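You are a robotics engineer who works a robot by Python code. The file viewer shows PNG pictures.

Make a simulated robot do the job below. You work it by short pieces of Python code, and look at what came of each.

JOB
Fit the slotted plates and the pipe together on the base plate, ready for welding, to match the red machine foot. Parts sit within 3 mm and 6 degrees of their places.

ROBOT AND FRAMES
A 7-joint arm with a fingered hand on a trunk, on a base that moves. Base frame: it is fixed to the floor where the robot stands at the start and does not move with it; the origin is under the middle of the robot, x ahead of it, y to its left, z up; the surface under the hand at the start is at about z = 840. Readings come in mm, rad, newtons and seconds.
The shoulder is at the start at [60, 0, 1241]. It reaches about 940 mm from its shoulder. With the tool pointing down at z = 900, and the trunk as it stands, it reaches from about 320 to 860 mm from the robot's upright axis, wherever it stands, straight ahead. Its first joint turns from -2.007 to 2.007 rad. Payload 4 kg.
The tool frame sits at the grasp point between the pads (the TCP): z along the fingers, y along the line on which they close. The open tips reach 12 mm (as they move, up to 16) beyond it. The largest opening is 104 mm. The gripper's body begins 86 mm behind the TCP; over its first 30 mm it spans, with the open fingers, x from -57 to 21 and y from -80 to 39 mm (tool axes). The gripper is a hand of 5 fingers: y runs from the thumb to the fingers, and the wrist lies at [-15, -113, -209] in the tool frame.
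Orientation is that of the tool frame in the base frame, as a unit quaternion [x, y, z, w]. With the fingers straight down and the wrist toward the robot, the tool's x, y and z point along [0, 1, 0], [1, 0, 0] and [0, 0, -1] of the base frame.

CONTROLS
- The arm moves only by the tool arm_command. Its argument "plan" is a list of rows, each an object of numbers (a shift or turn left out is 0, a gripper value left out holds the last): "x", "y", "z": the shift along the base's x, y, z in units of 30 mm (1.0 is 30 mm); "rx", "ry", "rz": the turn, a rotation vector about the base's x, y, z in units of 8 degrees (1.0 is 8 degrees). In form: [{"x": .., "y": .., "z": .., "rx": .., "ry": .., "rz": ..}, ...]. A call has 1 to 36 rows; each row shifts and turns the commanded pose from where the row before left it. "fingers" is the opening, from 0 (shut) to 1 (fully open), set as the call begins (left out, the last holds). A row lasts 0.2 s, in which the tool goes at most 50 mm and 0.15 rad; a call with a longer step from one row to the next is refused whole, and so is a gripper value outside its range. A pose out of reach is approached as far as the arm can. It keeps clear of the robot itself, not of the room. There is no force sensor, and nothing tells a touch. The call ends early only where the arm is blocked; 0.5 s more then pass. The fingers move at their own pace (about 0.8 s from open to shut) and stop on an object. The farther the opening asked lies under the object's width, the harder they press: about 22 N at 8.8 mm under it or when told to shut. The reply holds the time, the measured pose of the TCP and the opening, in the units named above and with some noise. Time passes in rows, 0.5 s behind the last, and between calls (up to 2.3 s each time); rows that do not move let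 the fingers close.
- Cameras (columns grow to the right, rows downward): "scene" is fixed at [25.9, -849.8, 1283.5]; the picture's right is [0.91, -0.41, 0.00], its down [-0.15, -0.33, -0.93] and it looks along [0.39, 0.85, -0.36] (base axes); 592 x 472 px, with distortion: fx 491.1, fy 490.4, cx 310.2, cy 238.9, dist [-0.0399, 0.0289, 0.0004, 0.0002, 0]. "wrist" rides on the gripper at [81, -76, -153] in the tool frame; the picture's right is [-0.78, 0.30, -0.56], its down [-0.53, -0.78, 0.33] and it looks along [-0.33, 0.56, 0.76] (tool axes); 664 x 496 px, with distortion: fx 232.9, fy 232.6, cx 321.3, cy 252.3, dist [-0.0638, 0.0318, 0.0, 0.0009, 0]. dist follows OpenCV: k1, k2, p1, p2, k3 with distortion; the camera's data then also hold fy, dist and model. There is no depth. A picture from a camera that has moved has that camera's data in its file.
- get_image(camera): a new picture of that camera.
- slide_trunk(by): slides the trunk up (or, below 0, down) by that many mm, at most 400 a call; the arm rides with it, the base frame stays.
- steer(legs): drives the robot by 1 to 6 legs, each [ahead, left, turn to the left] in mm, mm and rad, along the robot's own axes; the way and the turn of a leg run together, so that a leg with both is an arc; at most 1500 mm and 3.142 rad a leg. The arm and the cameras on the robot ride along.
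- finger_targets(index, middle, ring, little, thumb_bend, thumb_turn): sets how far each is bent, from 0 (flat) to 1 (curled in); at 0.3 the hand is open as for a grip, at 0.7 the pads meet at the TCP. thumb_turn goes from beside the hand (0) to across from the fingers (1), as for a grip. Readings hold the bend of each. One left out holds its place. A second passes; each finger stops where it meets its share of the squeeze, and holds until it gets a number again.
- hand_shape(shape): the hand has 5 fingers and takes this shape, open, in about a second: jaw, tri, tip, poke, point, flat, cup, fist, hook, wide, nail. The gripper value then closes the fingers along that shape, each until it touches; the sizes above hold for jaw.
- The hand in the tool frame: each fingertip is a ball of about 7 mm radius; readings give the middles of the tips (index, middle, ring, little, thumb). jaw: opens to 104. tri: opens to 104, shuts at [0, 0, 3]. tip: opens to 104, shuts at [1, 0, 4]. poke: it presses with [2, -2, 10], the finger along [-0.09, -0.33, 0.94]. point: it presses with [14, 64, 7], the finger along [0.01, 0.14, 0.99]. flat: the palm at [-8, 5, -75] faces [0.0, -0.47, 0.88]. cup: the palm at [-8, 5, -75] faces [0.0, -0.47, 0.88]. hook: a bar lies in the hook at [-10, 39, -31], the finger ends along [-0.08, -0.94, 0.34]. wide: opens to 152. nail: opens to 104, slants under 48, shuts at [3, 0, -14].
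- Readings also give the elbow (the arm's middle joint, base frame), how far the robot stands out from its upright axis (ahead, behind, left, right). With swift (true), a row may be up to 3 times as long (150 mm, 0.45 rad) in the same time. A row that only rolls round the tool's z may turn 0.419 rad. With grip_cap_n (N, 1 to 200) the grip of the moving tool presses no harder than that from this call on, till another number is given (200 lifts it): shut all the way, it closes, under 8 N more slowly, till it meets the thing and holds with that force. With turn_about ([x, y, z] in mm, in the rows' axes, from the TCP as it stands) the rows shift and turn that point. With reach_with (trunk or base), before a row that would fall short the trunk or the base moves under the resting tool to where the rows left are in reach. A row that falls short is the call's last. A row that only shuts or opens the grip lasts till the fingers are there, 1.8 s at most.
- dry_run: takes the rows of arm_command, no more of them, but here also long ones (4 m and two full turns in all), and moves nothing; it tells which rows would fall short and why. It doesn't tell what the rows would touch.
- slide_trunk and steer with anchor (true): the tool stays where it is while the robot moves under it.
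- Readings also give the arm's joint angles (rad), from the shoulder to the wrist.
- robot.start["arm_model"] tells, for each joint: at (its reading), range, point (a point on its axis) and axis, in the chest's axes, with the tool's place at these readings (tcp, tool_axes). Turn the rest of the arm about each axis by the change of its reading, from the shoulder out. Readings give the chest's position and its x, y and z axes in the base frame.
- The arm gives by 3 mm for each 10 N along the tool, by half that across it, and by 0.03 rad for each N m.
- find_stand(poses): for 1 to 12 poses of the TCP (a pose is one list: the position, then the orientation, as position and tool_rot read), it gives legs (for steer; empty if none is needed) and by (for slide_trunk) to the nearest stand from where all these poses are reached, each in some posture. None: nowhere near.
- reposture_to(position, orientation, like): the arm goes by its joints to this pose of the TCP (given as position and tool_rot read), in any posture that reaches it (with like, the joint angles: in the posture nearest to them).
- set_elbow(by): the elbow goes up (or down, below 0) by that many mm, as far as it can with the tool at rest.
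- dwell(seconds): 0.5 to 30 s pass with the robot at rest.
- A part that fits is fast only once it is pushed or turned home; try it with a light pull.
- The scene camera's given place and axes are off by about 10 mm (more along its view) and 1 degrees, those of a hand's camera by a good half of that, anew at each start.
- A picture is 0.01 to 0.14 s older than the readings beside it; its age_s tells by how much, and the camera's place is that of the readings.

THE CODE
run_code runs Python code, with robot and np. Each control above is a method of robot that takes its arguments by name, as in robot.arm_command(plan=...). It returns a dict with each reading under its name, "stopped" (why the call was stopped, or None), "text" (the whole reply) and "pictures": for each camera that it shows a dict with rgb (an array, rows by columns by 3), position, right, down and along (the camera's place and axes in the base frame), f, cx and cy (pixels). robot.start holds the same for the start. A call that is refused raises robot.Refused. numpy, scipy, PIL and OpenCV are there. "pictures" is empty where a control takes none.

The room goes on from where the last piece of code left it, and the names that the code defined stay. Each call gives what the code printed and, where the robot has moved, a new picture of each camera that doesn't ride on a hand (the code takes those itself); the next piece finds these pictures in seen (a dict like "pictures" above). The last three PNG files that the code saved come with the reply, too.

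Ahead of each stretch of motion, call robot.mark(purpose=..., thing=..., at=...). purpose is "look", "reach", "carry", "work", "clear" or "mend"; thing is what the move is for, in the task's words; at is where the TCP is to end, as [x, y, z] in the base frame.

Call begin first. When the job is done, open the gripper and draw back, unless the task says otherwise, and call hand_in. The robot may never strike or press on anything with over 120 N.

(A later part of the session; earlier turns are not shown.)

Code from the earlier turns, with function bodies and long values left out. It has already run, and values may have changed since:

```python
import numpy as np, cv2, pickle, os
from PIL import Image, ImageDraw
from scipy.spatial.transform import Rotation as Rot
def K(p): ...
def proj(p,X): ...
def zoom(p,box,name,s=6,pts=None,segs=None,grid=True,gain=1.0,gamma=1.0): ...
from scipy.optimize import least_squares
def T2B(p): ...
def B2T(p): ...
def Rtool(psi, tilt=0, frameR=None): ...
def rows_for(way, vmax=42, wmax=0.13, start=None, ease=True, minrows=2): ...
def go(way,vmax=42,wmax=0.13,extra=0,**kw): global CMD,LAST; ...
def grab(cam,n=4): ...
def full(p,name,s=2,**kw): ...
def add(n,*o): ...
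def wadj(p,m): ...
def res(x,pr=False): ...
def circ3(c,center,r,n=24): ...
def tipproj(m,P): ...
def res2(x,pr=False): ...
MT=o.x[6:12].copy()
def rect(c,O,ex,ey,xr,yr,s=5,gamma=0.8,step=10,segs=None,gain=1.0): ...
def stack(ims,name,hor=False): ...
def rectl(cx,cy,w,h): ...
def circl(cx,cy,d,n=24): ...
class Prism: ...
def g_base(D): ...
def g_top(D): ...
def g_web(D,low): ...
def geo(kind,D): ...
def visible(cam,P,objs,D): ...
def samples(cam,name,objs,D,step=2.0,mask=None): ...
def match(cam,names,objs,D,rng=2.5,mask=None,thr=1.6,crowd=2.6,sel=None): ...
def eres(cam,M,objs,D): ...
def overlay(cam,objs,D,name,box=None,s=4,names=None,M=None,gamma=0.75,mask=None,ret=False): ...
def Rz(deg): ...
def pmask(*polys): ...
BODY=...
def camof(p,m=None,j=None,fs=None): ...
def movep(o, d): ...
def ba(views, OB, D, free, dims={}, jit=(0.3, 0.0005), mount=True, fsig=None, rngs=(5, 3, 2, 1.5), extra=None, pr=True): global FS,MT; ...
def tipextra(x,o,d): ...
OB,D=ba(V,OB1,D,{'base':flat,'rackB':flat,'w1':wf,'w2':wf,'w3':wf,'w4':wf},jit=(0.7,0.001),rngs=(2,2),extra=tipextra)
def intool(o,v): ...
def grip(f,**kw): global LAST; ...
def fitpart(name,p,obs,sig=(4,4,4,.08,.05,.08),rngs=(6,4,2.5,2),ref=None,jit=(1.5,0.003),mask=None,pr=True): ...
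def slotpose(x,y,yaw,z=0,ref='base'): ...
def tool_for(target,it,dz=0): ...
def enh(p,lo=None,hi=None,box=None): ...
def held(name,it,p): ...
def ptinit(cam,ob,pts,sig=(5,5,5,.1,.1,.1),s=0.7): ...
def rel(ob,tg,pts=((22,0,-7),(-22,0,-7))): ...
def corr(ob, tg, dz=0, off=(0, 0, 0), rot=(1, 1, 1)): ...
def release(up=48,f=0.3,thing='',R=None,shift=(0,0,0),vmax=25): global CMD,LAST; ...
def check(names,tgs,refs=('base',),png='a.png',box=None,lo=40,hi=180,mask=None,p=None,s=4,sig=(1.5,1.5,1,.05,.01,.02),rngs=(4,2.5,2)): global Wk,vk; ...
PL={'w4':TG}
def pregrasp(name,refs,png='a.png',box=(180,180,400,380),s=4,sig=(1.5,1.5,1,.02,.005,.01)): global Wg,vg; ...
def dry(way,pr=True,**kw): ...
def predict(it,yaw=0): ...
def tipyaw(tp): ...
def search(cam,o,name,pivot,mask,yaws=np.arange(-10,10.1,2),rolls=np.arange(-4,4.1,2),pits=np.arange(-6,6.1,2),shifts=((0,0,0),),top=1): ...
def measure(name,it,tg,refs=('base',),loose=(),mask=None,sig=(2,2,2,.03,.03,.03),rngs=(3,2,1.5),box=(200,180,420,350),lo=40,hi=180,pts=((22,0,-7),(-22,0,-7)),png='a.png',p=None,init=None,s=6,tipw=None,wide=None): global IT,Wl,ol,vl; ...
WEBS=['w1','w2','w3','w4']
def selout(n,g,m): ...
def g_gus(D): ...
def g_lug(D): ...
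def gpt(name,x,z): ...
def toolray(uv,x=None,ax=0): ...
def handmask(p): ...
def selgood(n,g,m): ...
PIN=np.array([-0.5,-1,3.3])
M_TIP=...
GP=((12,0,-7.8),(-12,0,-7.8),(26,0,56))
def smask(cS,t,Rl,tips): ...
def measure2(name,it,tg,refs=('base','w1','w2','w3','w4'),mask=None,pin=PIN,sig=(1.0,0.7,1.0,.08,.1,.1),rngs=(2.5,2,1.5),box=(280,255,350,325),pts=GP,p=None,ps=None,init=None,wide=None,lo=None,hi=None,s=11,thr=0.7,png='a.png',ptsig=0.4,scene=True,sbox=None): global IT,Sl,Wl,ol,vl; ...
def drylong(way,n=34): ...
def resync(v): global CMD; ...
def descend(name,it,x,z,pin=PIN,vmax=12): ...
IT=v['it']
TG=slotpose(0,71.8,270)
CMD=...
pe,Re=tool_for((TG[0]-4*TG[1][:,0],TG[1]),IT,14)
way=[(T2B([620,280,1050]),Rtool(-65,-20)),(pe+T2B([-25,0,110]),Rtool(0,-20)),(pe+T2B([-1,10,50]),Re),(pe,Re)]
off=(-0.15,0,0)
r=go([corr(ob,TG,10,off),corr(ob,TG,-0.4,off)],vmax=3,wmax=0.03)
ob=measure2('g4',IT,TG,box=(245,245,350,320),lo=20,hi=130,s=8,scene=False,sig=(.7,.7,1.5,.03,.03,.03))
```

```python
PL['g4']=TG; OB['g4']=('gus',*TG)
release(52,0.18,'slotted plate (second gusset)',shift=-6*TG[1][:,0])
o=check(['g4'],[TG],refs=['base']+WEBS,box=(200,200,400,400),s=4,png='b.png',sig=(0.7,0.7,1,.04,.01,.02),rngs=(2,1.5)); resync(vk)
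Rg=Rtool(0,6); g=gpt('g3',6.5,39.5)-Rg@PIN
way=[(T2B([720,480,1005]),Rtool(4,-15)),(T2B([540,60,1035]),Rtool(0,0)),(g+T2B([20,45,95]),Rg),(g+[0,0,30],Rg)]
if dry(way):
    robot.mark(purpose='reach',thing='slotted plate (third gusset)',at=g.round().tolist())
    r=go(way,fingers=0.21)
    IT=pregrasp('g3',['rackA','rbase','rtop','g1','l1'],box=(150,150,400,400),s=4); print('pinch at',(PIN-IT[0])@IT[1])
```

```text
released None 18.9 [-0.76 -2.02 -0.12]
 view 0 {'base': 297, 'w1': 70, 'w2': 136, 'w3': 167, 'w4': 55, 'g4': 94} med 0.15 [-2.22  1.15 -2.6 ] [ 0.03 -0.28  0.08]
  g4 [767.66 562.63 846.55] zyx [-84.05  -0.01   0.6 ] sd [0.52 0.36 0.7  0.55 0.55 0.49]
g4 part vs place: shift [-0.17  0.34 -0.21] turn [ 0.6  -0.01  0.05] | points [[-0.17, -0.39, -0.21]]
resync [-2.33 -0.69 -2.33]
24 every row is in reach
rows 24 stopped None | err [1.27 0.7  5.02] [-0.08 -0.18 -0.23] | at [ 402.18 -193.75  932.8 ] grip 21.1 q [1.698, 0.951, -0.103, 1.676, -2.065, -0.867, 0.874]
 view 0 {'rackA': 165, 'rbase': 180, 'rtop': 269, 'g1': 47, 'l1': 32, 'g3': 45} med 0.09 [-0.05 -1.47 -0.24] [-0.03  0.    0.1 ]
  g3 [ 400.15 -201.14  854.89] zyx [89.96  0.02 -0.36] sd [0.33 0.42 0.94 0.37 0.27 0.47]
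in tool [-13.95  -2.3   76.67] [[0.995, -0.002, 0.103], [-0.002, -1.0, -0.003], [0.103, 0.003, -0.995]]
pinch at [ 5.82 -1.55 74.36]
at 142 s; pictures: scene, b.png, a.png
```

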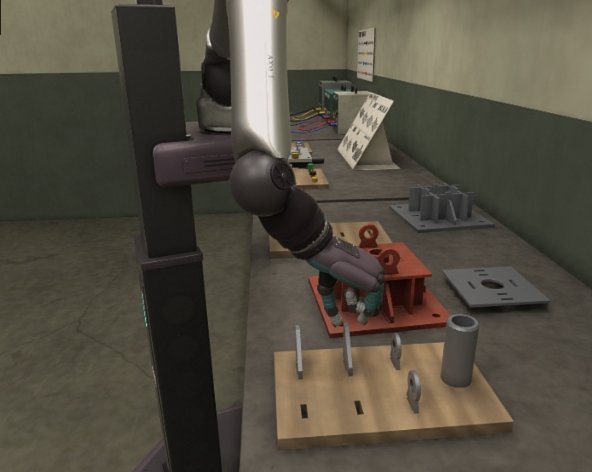

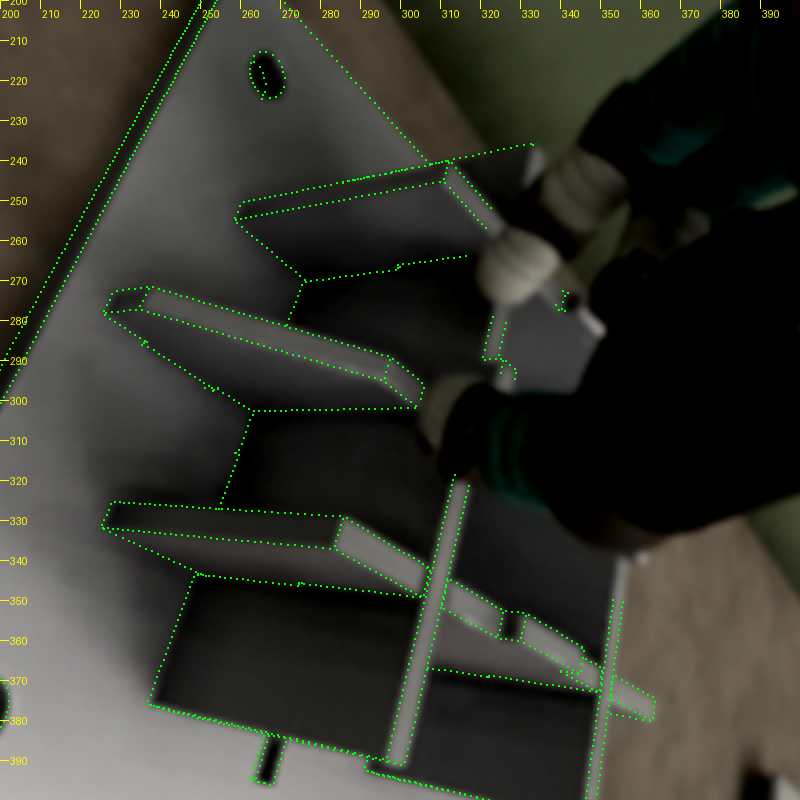

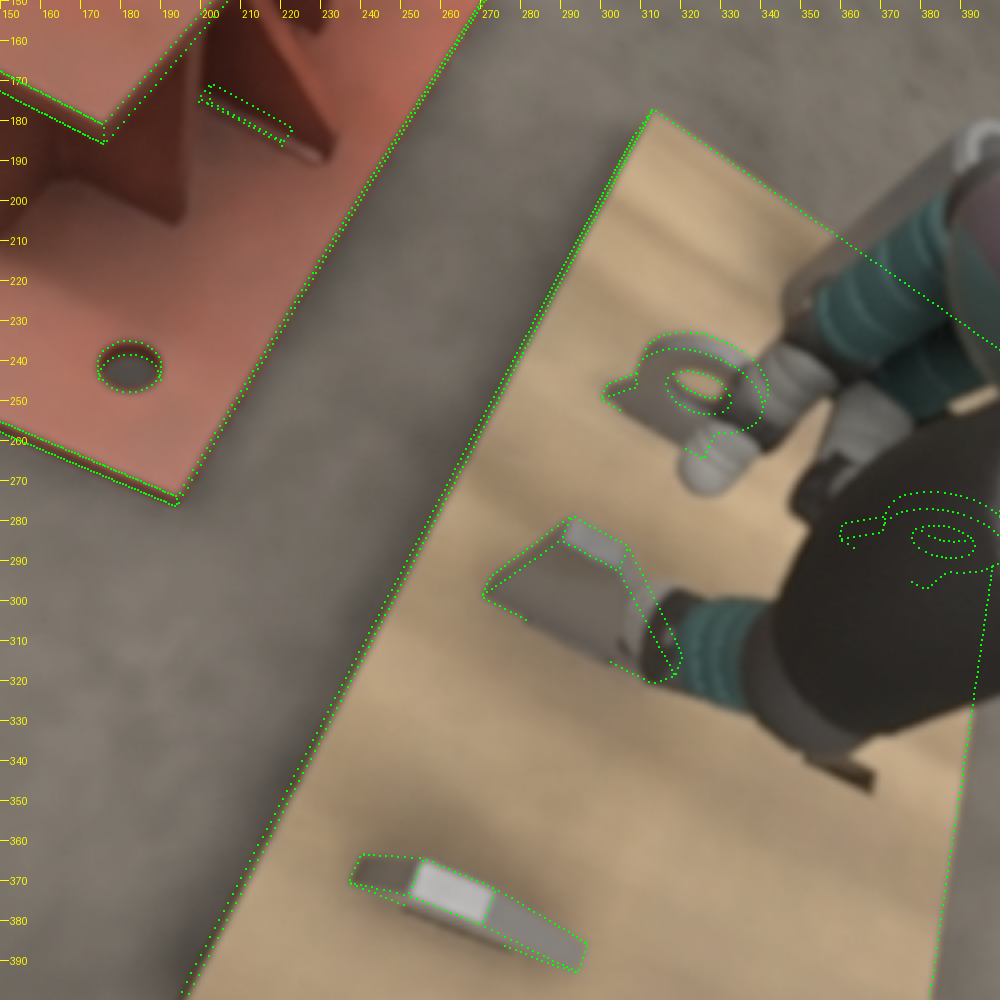

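```python
IT=descend('g3',IT,6.5,39.5)
r=grip(0,grip_cap_n=10)
Wb=grab('wrist',4); o,v=fitpart('g3',Wb,OB,sig=(.7,.7,.3,.03,.01,.03),rngs=(3,2,1.5),ref=['rackA','rbase','rtop','g1'],mask=M_TIP); IT=v['it']; print('tips in part',(Wb['tips'][[0,4]]-IT[0])@IT[1]); resync(v)
TG=slotpose(-71.8,0,0); p0=CMD[0].copy(); R0=CMD[1]
pe,Re=tool_for((TG[0]-12*TG[1][:,0],TG[1]),IT,20)
way=[(p0+[0,0,18],R0),(p0+T2B([4,6,85]),R0),(T2B([480,-40,1055]),Rtool(-20,6)),(T2B([590,270,1030]),Rtool(-58,6)),(pe+T2B([-35,-22,45]),Rtool(-82,6)),(pe,Re)]
if dry(way,vmax=40):
    robot.mark(purpose='carry',thing='slotted plate (third gusset)',at=tool_for(TG,IT,0)[0].round().tolist())
    r=go(way,vmax=40); print(r['fingertips']); IT0=IT
    ob=measure2('g3',IT,TG,box=(260,250,350,325),lo=20,hi=150,s=9,wide=dict(yaws=np.arange(-6,6.1,2),rolls=np.arange(-6,6.1,1.5),pits=np.arange(-6,6.1,1.5),shifts=[(0,0,0),(0,-1,0),(0,1,0)]))
```

```text
rows 5 stopped None | err [1.11 1.53 3.8 ] [-0.02 -0.16 -0.04] | at [ 400.6  -192.24  896.71] grip 21.1 q [1.716, 1.038, -0.08, 1.644, -2.033, -0.831, 0.817]
grip 2.2 [[0.8, 7.8, 3.8], [-9.5, -2.5, -52.9], [-24.5, -7.4, -59.7], [-35.3, -7.9, -65.9], [0.0, -8.2, 2.7]] [0.68, 0.96, 0.98, 1.0, 0.69, 1.0] stopped None at [ 400.58 -192.12  896.43] t 144.6
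 view 0 {'g3': 44, 'rackA': 194, 'rbase': 283, 'rtop': 295, 'g1': 55} med 0.09 [1.12 0.97 0.32] [-0.36 -0.04 -0.01]
  g3 [ 400.68 -199.77  854.98] zyx [89.53  0.25  4.23] sd [0.32 0.44 0.29 0.45 0.42 1.23]
  in tool [-11.72  -1.25  41.27] [[0.995, 0.015, 0.101], [0.007, -0.997, 0.077], [0.102, -0.076, -0.992]]
tips in part [[ 8.7  -5.98 39.13]
 [ 7.68 10.04 38.9 ]]
resync [2.3  1.64 4.28]
24 every row is in reach
rows 24 stopped None | err [0.09 1.8  0.22] [ 0.1   0.35 -0.16] | at [698.67 487.03 909.2 ] grip 2.3 q [-0.435, 1.21, -0.033, 1.178, 2.519, -1.23, -0.545]
[[1.0, 7.2, 4.1], [-7.5, -1.9, -58.3], [-24.5, -4.1, -65.0], [-37.1, -6.7, -70.2], [-0.3, -8.6, 2.0]]
search [(np.float64(0.0415), 2.0, 1.5, -1.5, (0, 0, 0)), (np.float64(0.0413), -6.0, 6.0, -4.5, (0, 0, 0)), (np.float64(0.0411), 6.0, 3.0, -1.5, (0, -1, 0))]
n 44 15 x [ 0.66  0.1   0.8   2.47 -2.41  2.24] sd [0.14 0.3  0.38 0.31 0.35 0.74] sd at tab [0.25 0.32 0.39] jit [-0.5   0.67 -1.44]
part vs place: shift [-9.18  3.82 19.11] turn [ 2.51 -2.33  2.08] | points [[-8.88, 4.6, 19.62], [-8.85, 3.75, 18.63], [-11.44, 2.25, 20.09]]
tips in part [[7.9, -5.6, 38.3], [6.9, 10.4, 38.4]]
at 150 s; pictures: scene, a.png, b.png
```

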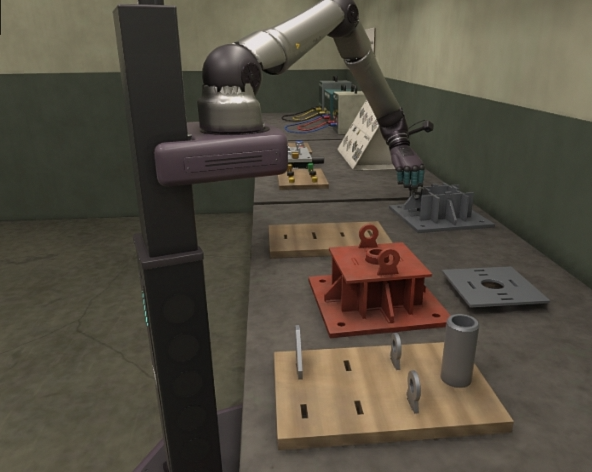

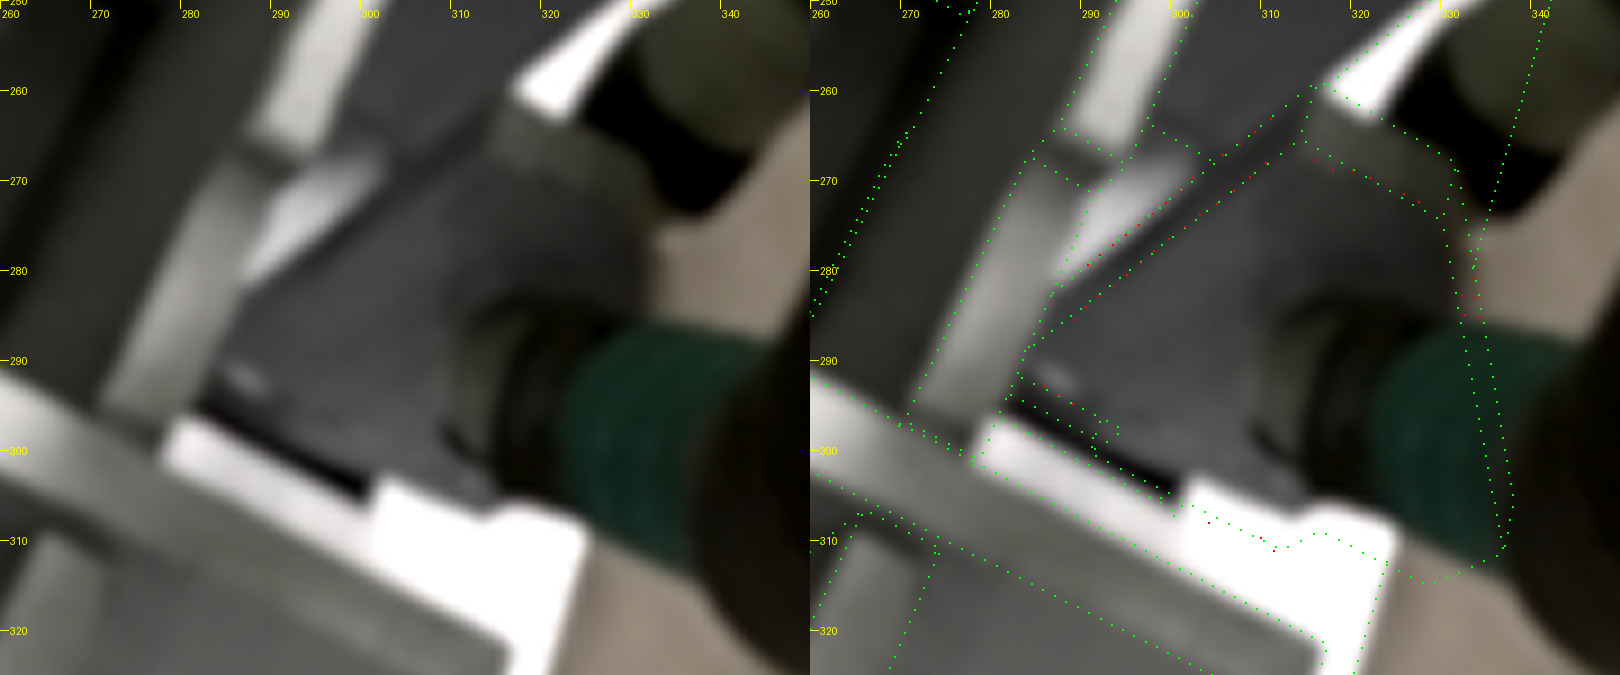

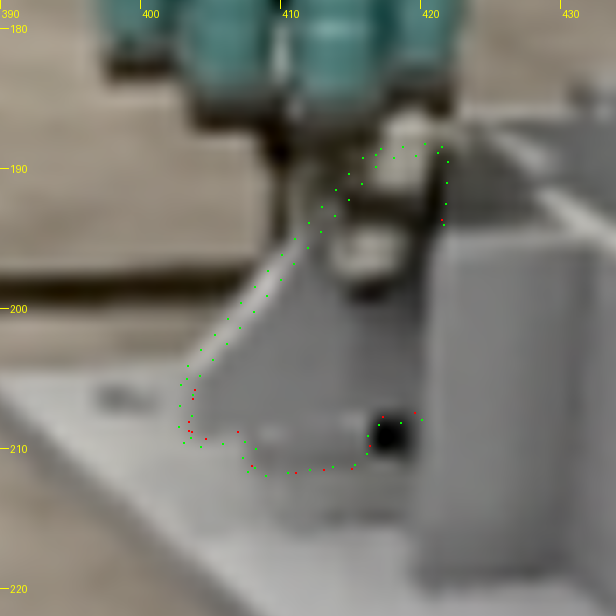

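```python
ob=measure2('g3',IT0,TG,p=Wl,ps=Sl,box=(260,250,350,325),lo=15,hi=190,s=9,sig=(1.5,1.5,1,.1,.1,.1),init=[((-12,3,-7.8),(313.3,307.7)),((-12,3,0),(317.5,306.2)),((26,3,56),(314,265)),((26,3,10),(289.5,285))],ptsig=0.8,rngs=(2.5,2,1.5,1.2))
```

```text
pt res [ 0.6  0.4  0.5  0.1  0.4  0.4 -1.4 -0.7]
n 37 10 x [ 0.42 -0.51  1.23 -0.16 -1.27  2.69] sd [0.16 0.32 0.34 0.46 0.31 0.89] sd at tab [0.26 0.25 0.35] jit [-0.5   0.67 -1.44]
part vs place: shift [-10.14   1.36  19.76] turn [-0.12 -1.19  2.54] | points [[-9.99, 1.88, 20.01], [-9.96, 0.82, 19.51], [-11.34, 2.61, 20.28]]
tips in part [[8.1, -4.9, 37.5], [7.3, 11.0, 38.3]]
at 150 s; pictures: a.png, b.png
```

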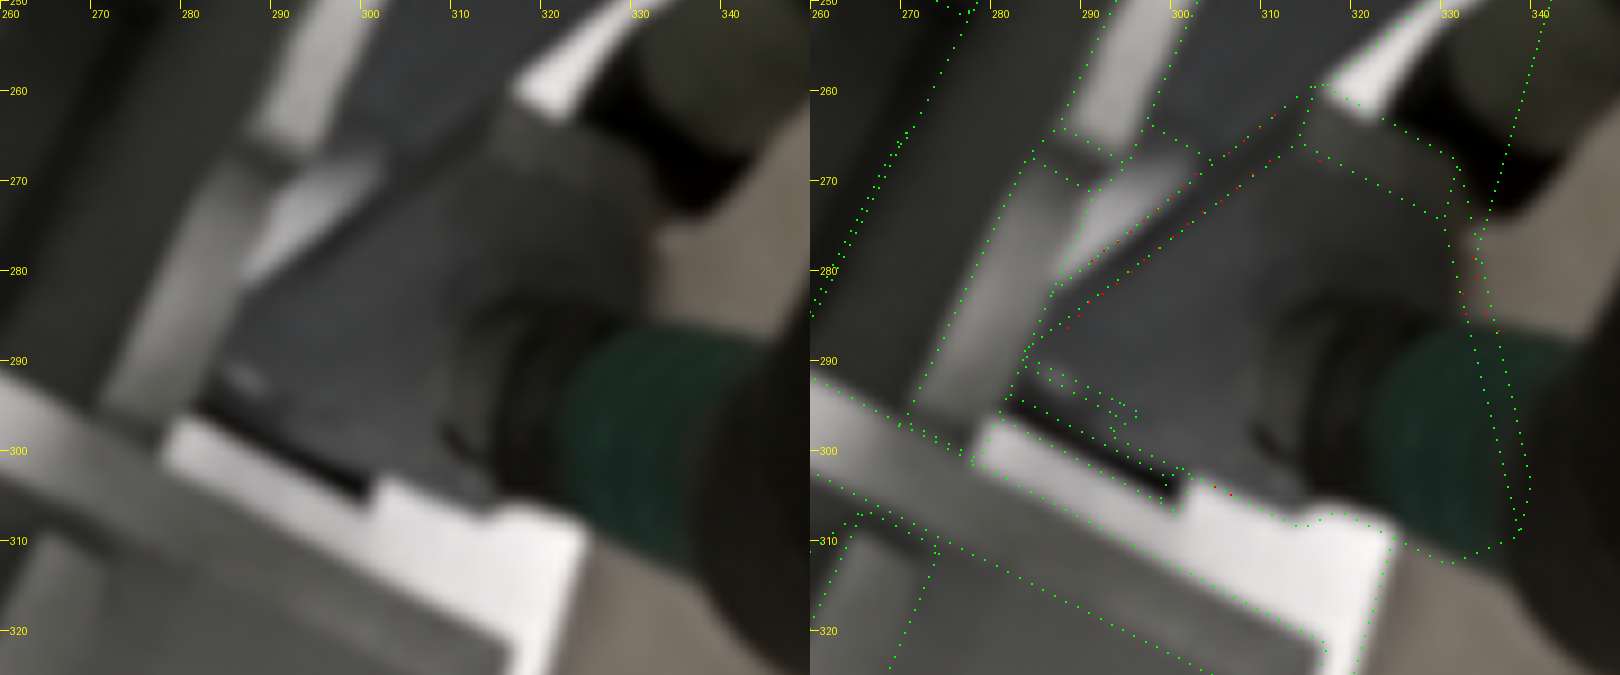

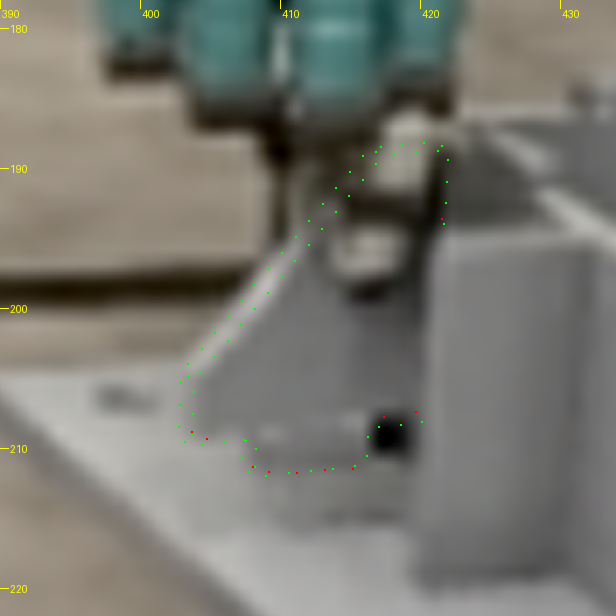

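```python
def logview(p,lo=18,hi=200):
    q=dict(p); q['rgb']=np.clip(np.log(np.maximum(p['rgb'],1)/lo)/np.log(hi/lo),0,1)*255; return q
def enh(p,lo=None,hi=None,box=None):
    if lo is not None and lo<0: return logview(p,-lo,hi)
    q=dict(p); a=p['rgb']
    if lo is None:
        s=a[box[1]:box[3],box[0]:box[2]].mean(2); lo,hi=np.percentile(s,[12,99])
    q['rgb']=np.clip((a-lo)/(hi-lo)*235+10,0,255); return q
def tipmask(p):
    # thumb as a disc at its read place plus its links; index only beyond the part
    tp=tipproj(MT,p['tips']); dx,dy=tp[4]-tipproj(MT,np.array([0.2,-9.2,2.8]))[0]
    th_=[(u+dx,v+dy) for u,v in [(322,283),(312,283.5),(307,290),(306.5,298),(310,304),(313,306.5),(315,311),(322,313.5),(334,319.5)]]
    return pmask(BODY,[(388,190),(350,226),(338,241),(328,250),(322,258),(322,262),(333,268),(340,278),(346,276),(345,288),(333,285)]+[(round(u),round(v)) for u,v in th_]+[(343,331),(358,334),(425,318)])
def measure2(name,it,tg,refs=('base','w1','w2','w3','w4'),mask=None,pin=PIN,sig=(1.0,1.0,1.0,.08,.1,.1),rngs=(2.5,2,1.5),box=(280,255,350,325),pts=GP,p=None,ps=None,init=None,lines=None,wide=None,lo=-22,hi=190,s=9,thr=0.6,png='a.png',ptsig=0.4,scene=True,tipw=0.4):
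    global IT,Wl,Sl,vl,ol
    Wl=p or grab('wrist',12); mask=tipmask(Wl) if mask is None else mask
    o=dict(OB); o[name]=held(name,it,Wl)
    vl=dict(p=Wl,mask=M_TIP|mask,names=list(refs)); ba([vl],o,D,{},jit=(2,0.004),mount=False,rngs=(4,2.5,1.5),pr=False)
    _,_,t,Rl=intool(o[name],vl); k=o[name][0]; P0,R0=t+Rl@it[0],Rl@it[1]; piv=t+Rl@pin; cam=vl['cam']; o[name]=(k,P0,R0)
    if scene:
        Sl=ps or grab('scene',12); sm=smask(camof(Sl),t,Rl,Wl['tips']); vs=dict(p=Sl,mask=sm,names=list(refs)); ba([vs],o,D,{},jit=(0.01,0.001),mount=False,rngs=(1.5,1.2),pr=False); cs=vs['cam']
    def pose(x):
        dR=R0@Rot.from_rotvec(x[3:]).as_matrix()@R0.T; return (k,piv+dR@(P0-piv)+R0@x[:3],dR@R0)
    x=np.zeros(6); sg=np.array(sig); TP=t+Wl['tips'][[0,4]]@Rl.T
    def pres(x):
        _,p_,R_=pose(x); q=(TP-p_)@R_; r=[[(q[:,1].mean()*np.sign(q[1,1])-1.5)/tipw]]
        if init: r.append((proj(cam,np.array([a for a,b in init],float)@R_.T+p_)-np.array([b for a,b in init])).ravel()/ptsig)
        for a,b,us in lines or []:
            A,B_=proj(cam,np.array([a,b],float)@R_.T+p_); n=np.array([A[1]-B_[1],B_[0]-A[0]]); r.append((np.array(us,float)-A)@n/np.linalg.norm(n)/ptsig)
        return np.concatenate(r)
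    if init or lines: x=least_squares(lambda x:np.r_[pres(x),x/sg],x,x_scale=sg).x; print('pt res',(pres(x)*ptsig).round(1))
    elif wide is not None:
        q=search(cam,o,name,piv,mask,**wide); x[3:]=Rot.from_matrix(R0.T@q[2]).as_rotvec(); x[:3]=(q[1]-pose(x)[1])@R0
    for rng in rngs:
        o[name]=pose(x); M=match(cam,[name],o,D,rng,mask,thr=thr,crowd=2.2); Ms=match(cs,[name],o,D,1.2,sm,thr=2.5,crowd=1.3) if scene else {}
        for m in list(M.values())+list(Ms.values()): m['w']=np.minimum(1,m['w']*2)
        def f(x):
            ob_={name:pose(x)}; e=np.r_[eres(cam,M,ob_,D)/0.35,eres(cs,Ms,ob_,D)/0.3 if scene else []]; return np.r_[np.sign(e)*np.sqrt(np.log1p(e*e)),pres(x),x/sg]
        q=least_squares(f,x,x_scale=sg); x=q.x
    o[name]=pose(x); vl['M']=M; ol=o; C=np.linalg.inv(q.jac.T@q.jac)
    Jt=np.array([(pose(x+np.eye(6)[i]*1e-4)[1]-o[name][1])@R0/1e-4 for i in range(6)]).T
    print('n',len(M[name]['I']),len(Ms[name]['I']) if name in Ms else 0,'x',x*[1,1,1,57.3,57.3,57.3],'sd',np.sqrt(np.diag(C))*[1,1,1,57.3,57.3,57.3],'sd at tab',np.sqrt(np.diag(Jt@C@Jt.T)),'jit',B2T(vl['j'][:3]))
    rel(o[name],tg,pts); IT=intool(o[name],vl)[:2]; print('tips in part',((Wl['tips'][[0,4]]-IT[0])@IT[1]).round(1).tolist())
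    e=enh(cam,lo,hi,box); im1=overlay(e,o,D,png,box=box,s=s,gamma=1,M=M,ret=True); zoom(e,box,png,s=s,gamma=1); ims=[Image.open(png).copy(),im1]; stack(ims,png,True)
    if scene:
        c=proj(cs,o[name][1]+[0,0,25])[0].astype(int); overlay(enh(cs,20,130),o,D,'b.png',box=(c[0]-22,c[1]-22,c[0]+22,c[1]+22),s=12,names=[name],M=Ms)
    return o[name]
ob=measure2('g3',IT0,TG,p=Wl,ps=Sl,box=(275,252,345,318),s=11,sig=(2,2,1.5,.1,.1,.1),init=[((-12,3,-7.8),(313.3,307.7)),((26,3,56),(314.3,265))],
   lines=[((-12,3,-7.8),(12,3,-7.8),[(303,303.4),(311,306.8)]),((26,-3,0),(26,-3,56),[(290,279.7),(300,272)]),((26,3,56),(12,3,56),[(328,270.8)]),((12,-3,56),(-26,-3,13.5),[(332.7,280)])],ptsig=0.4,rngs=(1.5,1.2))
```

```text
pt res [ 1.1 -0.1  0.1 -0.3  0.5  0.7  0.2  0.3  0.8 -0.7  1.6]
n 54 7 x [ 1.32 -0.44  2.18  1.76 -2.13  7.86] sd [0.16 0.26 0.38 0.22 0.27 0.53] sd at tab [0.25 0.22 0.39] jit [-0.49  0.67 -1.44]
part vs place: shift [-8.42  2.18 20.52] turn [ 1.8  -2.05  7.7 ] | points [[-8.28, 4.04, 20.99], [-8.05, 0.84, 20.08], [-10.55, 3.76, 21.44]]
tips in part [[6.5, -5.0, 36.9], [7.1, 11.0, 37.1]]
at 150 s; pictures: a.png, b.png
```

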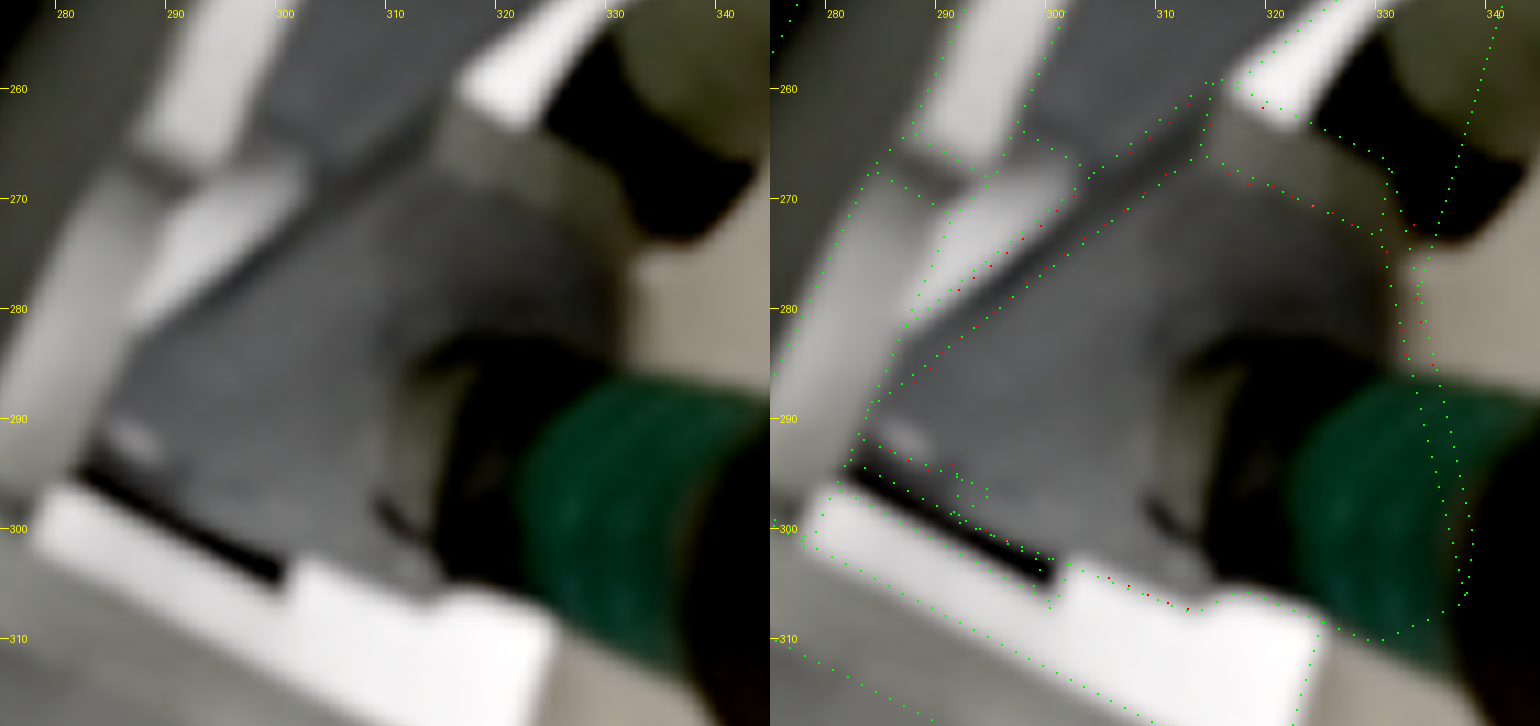

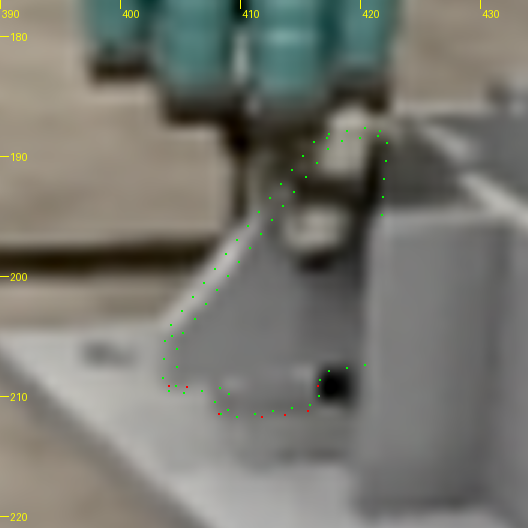

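```python
r=go([corr(ob,TG,11,(-1.5,0,0))],vmax=3,wmax=0.03); print(r['fingertips'])
IT1=IT
ob=measure2('g3',IT1,TG,box=(275,252,345,318),s=11,sig=(.7,.7,.7,.03,.03,.05),rngs=(2,1.5,1.2))
```

```text
rows 7 stopped None | err [-0.74 -0.36 -0.22] [0.2  0.18 0.2 ] | at [706.38 484.24 899.06] grip 1.8 q [-0.344, 1.302, 0.094, 1.014, 2.471, -1.412, -0.499]
[[1.0, 7.2, 4.1], [-7.5, -1.9, -58.3], [-24.5, -4.1, -65.0], [-37.1, -6.7, -70.2], [-0.4, -8.0, 2.5]]
n 14 8 x [-0.38  0.7   0.71 -0.27  0.64  0.83] sd [0.3  0.25 0.36 0.84 0.74 1.61] sd at tab [0.56 0.39 0.38] jit [-0.13 -0.1  -1.11]
part vs place: shift [-3.51 -1.86 11.63] turn [-0.11  0.53  1.09] | points [[-3.59, -1.65, 11.52], [-3.58, -2.11, 11.75], [-2.99, -1.26, 11.39]]
tips in part [[6.7, -5.7, 36.1], [7.4, 9.6, 36.0]]
at 153 s; pictures: scene, a.png, b.png
```

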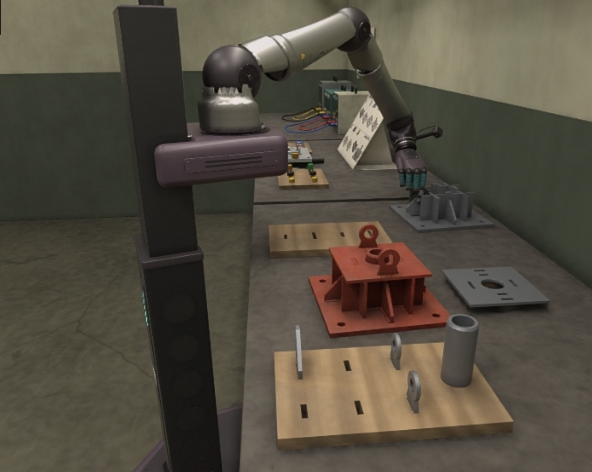

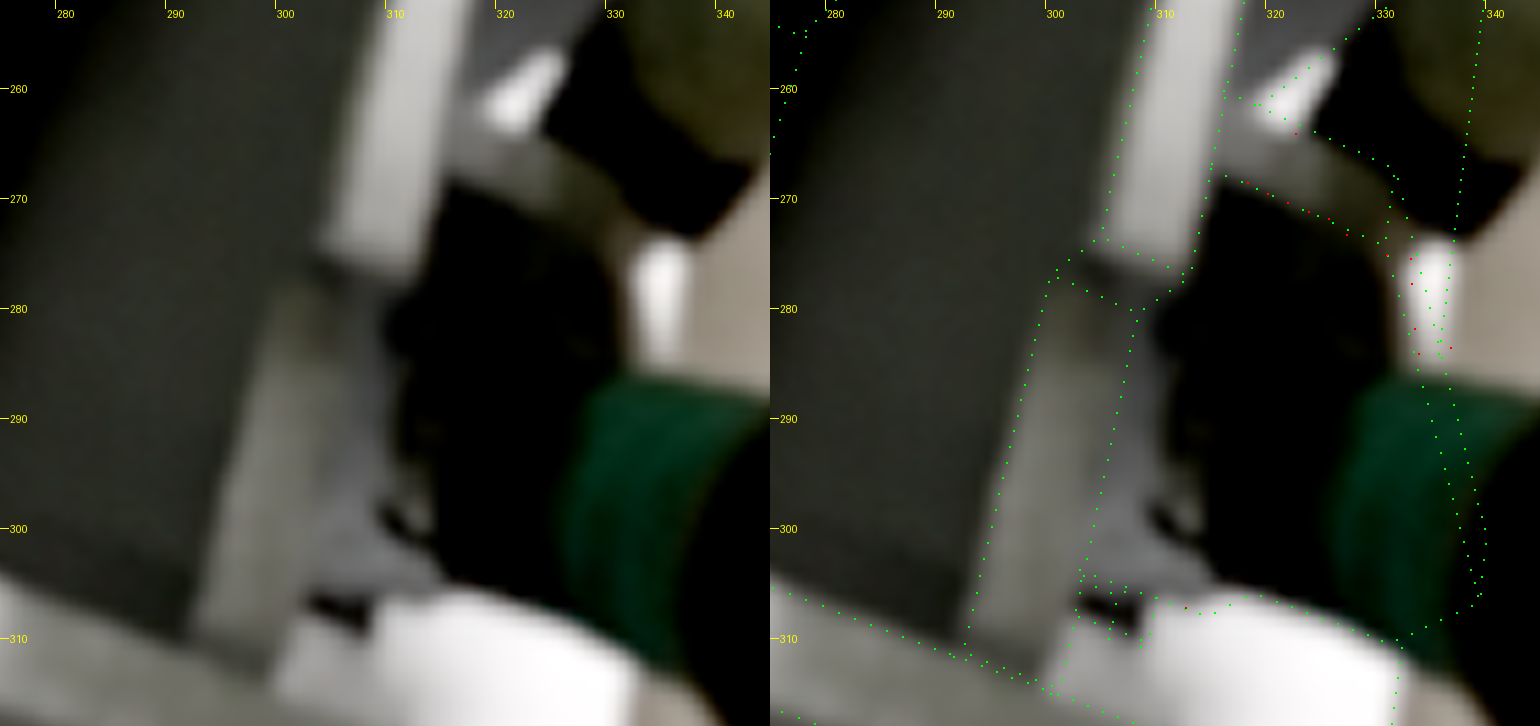

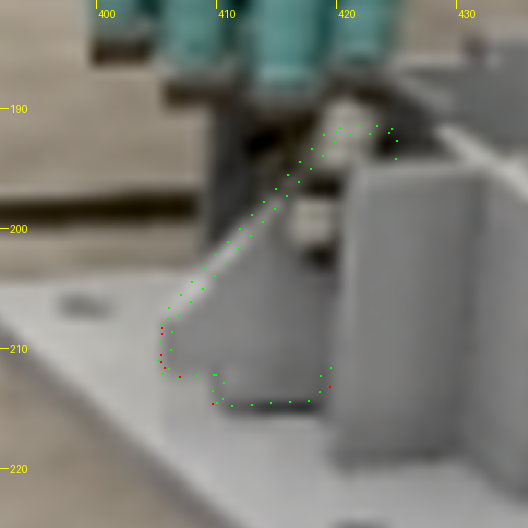

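```python
ob=measure2('g3',IT1,TG,p=Wl,ps=Sl,box=(290,280,335,318),s=16,sig=(.7,.7,.7,.03,.03,.04),init=[((-12,3,-7.8),(313.3,307.2))],lines=[((-12,3,-7.8),(12,3,-7.8),[(305,304.6),(310,306.2)])],ptsig=0.3,rngs=(1.2,),lo=40,hi=200)
r=go([corr(ob,TG,9.3,(-0.2,0,0),(0.5,0.5,0.7))],vmax=2.5,wmax=0.03); print(r['fingertips'])
IT1=IT
ob=measure2('g3',IT1,TG,box=(290,280,335,318),s=16,sig=(.3,.3,.3,.01,.01,.02),rngs=(1.2,),lo=30,hi=200)
```

```text
pt res [ 0.2 -0.   0.2 -0.1  0. ]
n 16 7 x [ 0.56  0.56  0.25 -0.47  0.05  0.94] sd [0.32 0.24 0.37 0.58 0.41 1.37] sd at tab [0.29 0.27 0.37] jit [-0.13 -0.1  -1.11]
part vs place: shift [-2.19 -2.13 11.13] turn [-0.31 -0.05  1.19] | points [[-2.19, -1.92, 11.14], [-2.18, -2.42, 11.12], [-2.25, -1.29, 11.15]]
tips in part [[5.8, -5.6, 36.6], [6.5, 9.8, 36.5]]
rows 2 stopped None | err [-0.86 -0.46 -0.29] [-0.15  0.2  -0.07] | at [708.11 486.27 897.16] grip 1.8 q [-0.344, 1.319, 0.098, 0.983, 2.48, -1.433, -0.494]
[[1.0, 7.2, 4.1], [-7.5, -1.9, -58.3], [-24.5, -4.1, -65.0], [-37.1, -6.7, -70.2], [-0.4, -8.0, 2.5]]
n 13 12 x [-0.09  0.23 -0.15 -0.02 -0.13 -0.45] sd [0.19 0.18 0.22 0.43 0.46 0.9 ] sd at tab [0.3  0.31 0.23] jit [-1.05  0.35 -1.23]
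part vs place: shift [-1.13  0.57  8.85] turn [-0.48 -0.12 -0.33] | points [[-1.11, 0.43, 8.88], [-1.11, 0.57, 8.83], [-1.25, 0.88, 8.91]]
tips in part [[5.9, -5.8, 36.7], [6.5, 9.6, 36.7]]
at 154 s; pictures: scene, a.png, b.png
```

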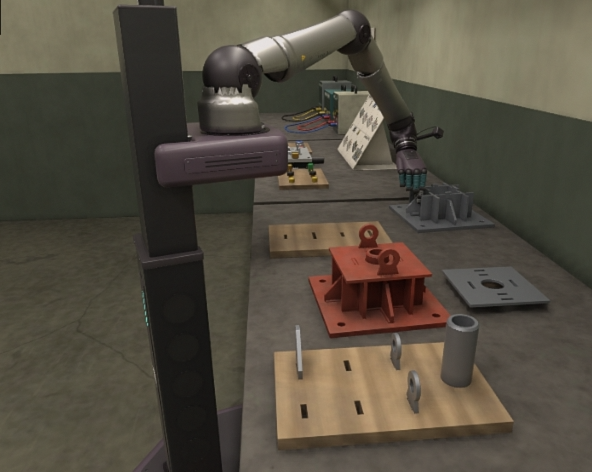

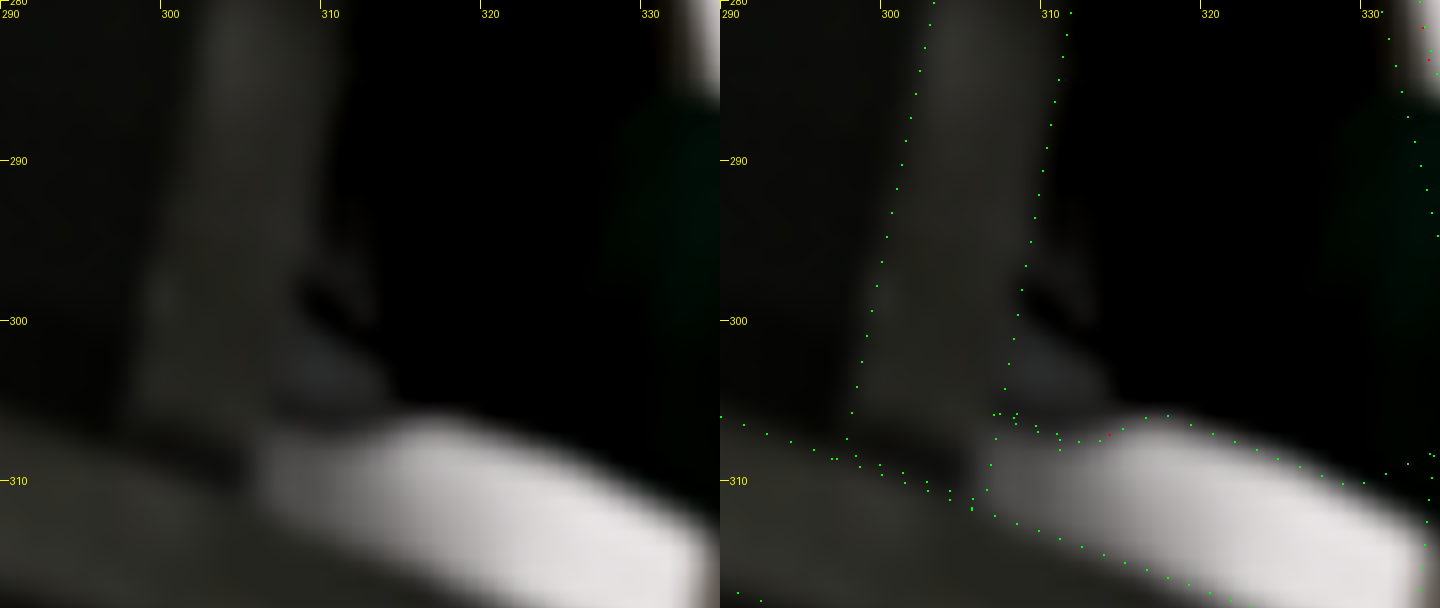

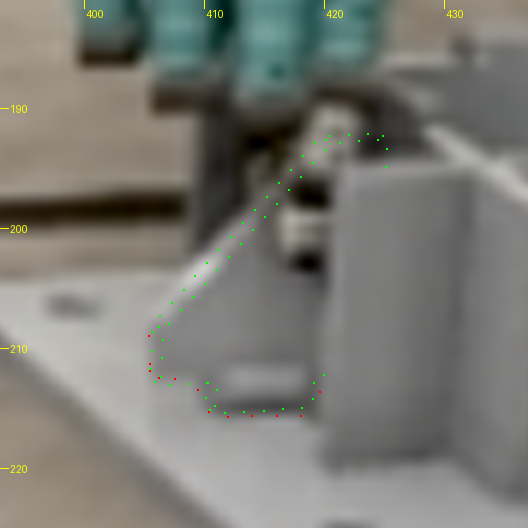

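```python
robot.mark(purpose='work',thing='slotted plate (third gusset) into its slot',at=corr(ob,TG,0)[0].round().tolist())
off=(0,0.1,0); rot=(0.5,0.5,0.5)
r=go([corr(ob,TG,8.8,off,rot),corr(ob,TG,-0.3,off,rot)],vmax=2.2,wmax=0.03); print(r['fingertips'])
ob=measure2('g3',IT,TG,box=(275,252,345,318),s=11,sig=(.5,.5,2,.02,.03,.03),rngs=(2,1.5,1.2),lo=-15)
```

```text
rows 7 stopped None | err [-1.36  0.07  2.61] [ 0.04 -0.03  0.13] | at [708.83 486.31 890.91] grip 2.3 q [-0.34, 1.328, 0.099, 0.981, 2.473, -1.417, -0.494]
[[1.0, 7.2, 4.1], [-7.5, -1.9, -58.3], [-24.5, -4.1, -65.0], [-37.1, -6.7, -70.2], [1.5, -8.4, 2.8]]
n 3 7 x [-0.57  0.31  1.11  0.48  1.91 -1.13] sd [0.39 0.31 0.65 1.08 0.98 1.59] sd at tab [0.59 0.76 0.73] jit [-0.37 -0.23 -0.21]
part vs place: shift [-1.56  0.75  4.97] turn [ 0.38  1.63 -1.09] | points [[-1.79, 0.58, 4.63], [-1.78, 1.03, 5.31], [0.01, -0.13, 4.2]]
tips in part [[6.7, -6.1, 35.7], [8.9, 9.4, 35.4]]
at 155 s; pictures: scene, a.png, b.png
```

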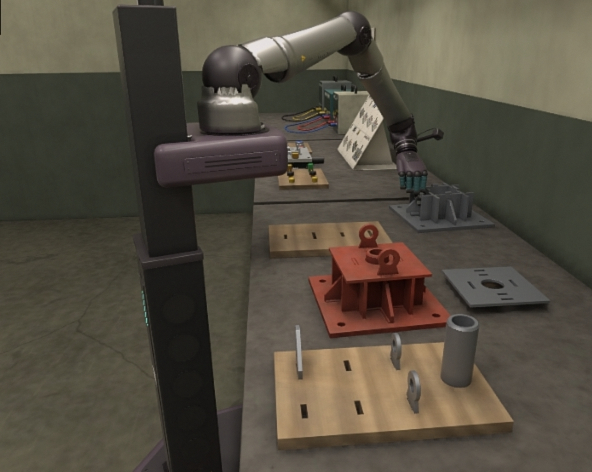

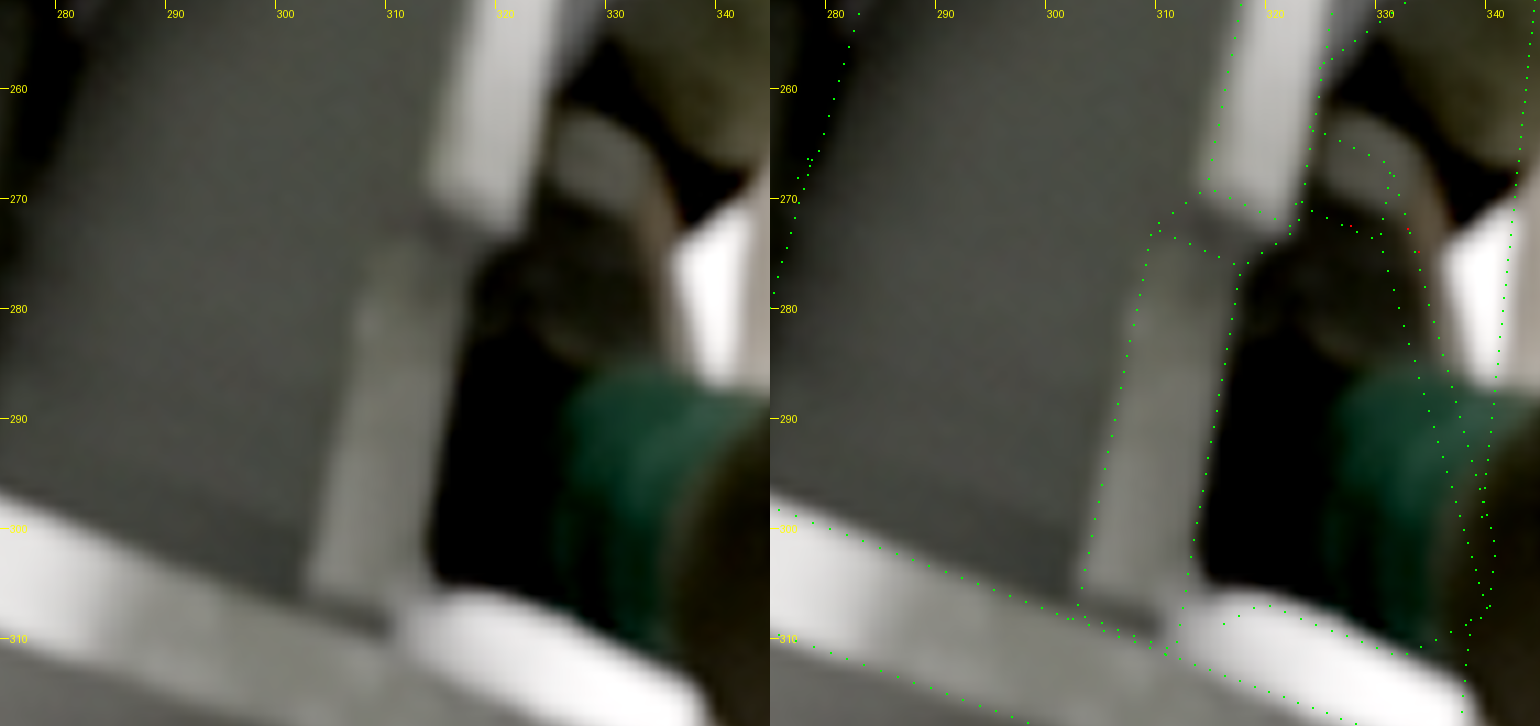

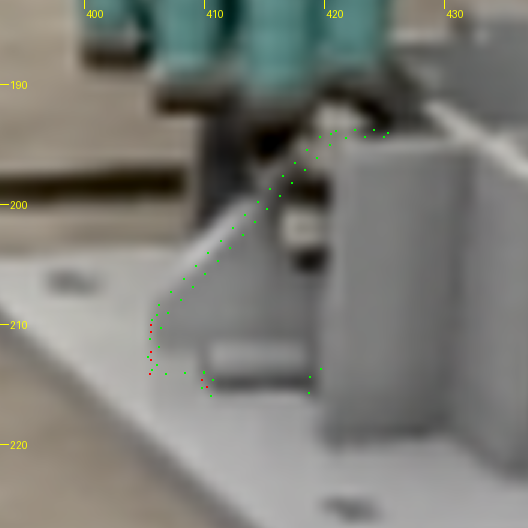

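```python
e=CMD[0]+[0,0,11]-25*TG[1][:,0]
robot.mark(purpose='mend',thing='slotted plate (third gusset) that missed its slot',at=e.round().tolist())
r=go([(CMD[0]+[0,0,9],CMD[1]),(e,CMD[1])],vmax=8); print(r['fingertips'])
it=(IT1[0]+[0,0,-3.5],IT1[1])
ob=measure2('g3',it,TG,box=(270,248,345,318),s=11,sig=(1.5,1,2,.05,.05,.08),lo=-15,wide=dict(yaws=np.arange(-8,8.1,2),rolls=np.arange(-4,4.1,1),pits=np.arange(-4,4.1,1),shifts=[(0,0,0),(0,0,1.5),(0,0,-1.5)]))
```

```text
rows 6 stopped None | err [-1.18  0.68 -1.62] [0.1  0.02 0.21] | at [684.15 484.35 897.68] grip 2.6 q [-0.353, 1.262, 0.115, 1.108, 2.47, -1.382, -0.436]
[[2.8, 6.1, 3.6], [-7.5, -1.9, -58.3], [-24.5, -4.1, -65.0], [-37.1, -6.7, -70.2], [1.5, -8.4, 2.8]]
search [(np.float64(0.0527), 2.0, -3.0, -1.0, (0, 0, -1.5)), (np.float64(0.0523), 0.0, -3.0, 0.0, (0, 0, -1.5)), (np.float64(0.0518), 0.0, -4.0, -1.0, (0, 0, -1.5))]
n 60 17 x [-0.58  0.16  1.13 -1.92 -0.48  3.12] sd [0.17 0.22 0.32 0.25 0.23 0.76] sd at tab [0.21 0.2  0.33] jit [-1.41 -0.56 -0.39]
part vs place: shift [-25.9   -0.63  15.09] turn [-1.93 -0.59  3.68] | points [[-25.83, -0.11, 15.21], [-25.78, -1.66, 14.98], [-26.59, 2.91, 15.3]]
tips in part [[8.0, -5.3, 32.2], [9.5, 9.2, 31.9]]
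at 157 s; pictures: scene, a.png, b.png
```

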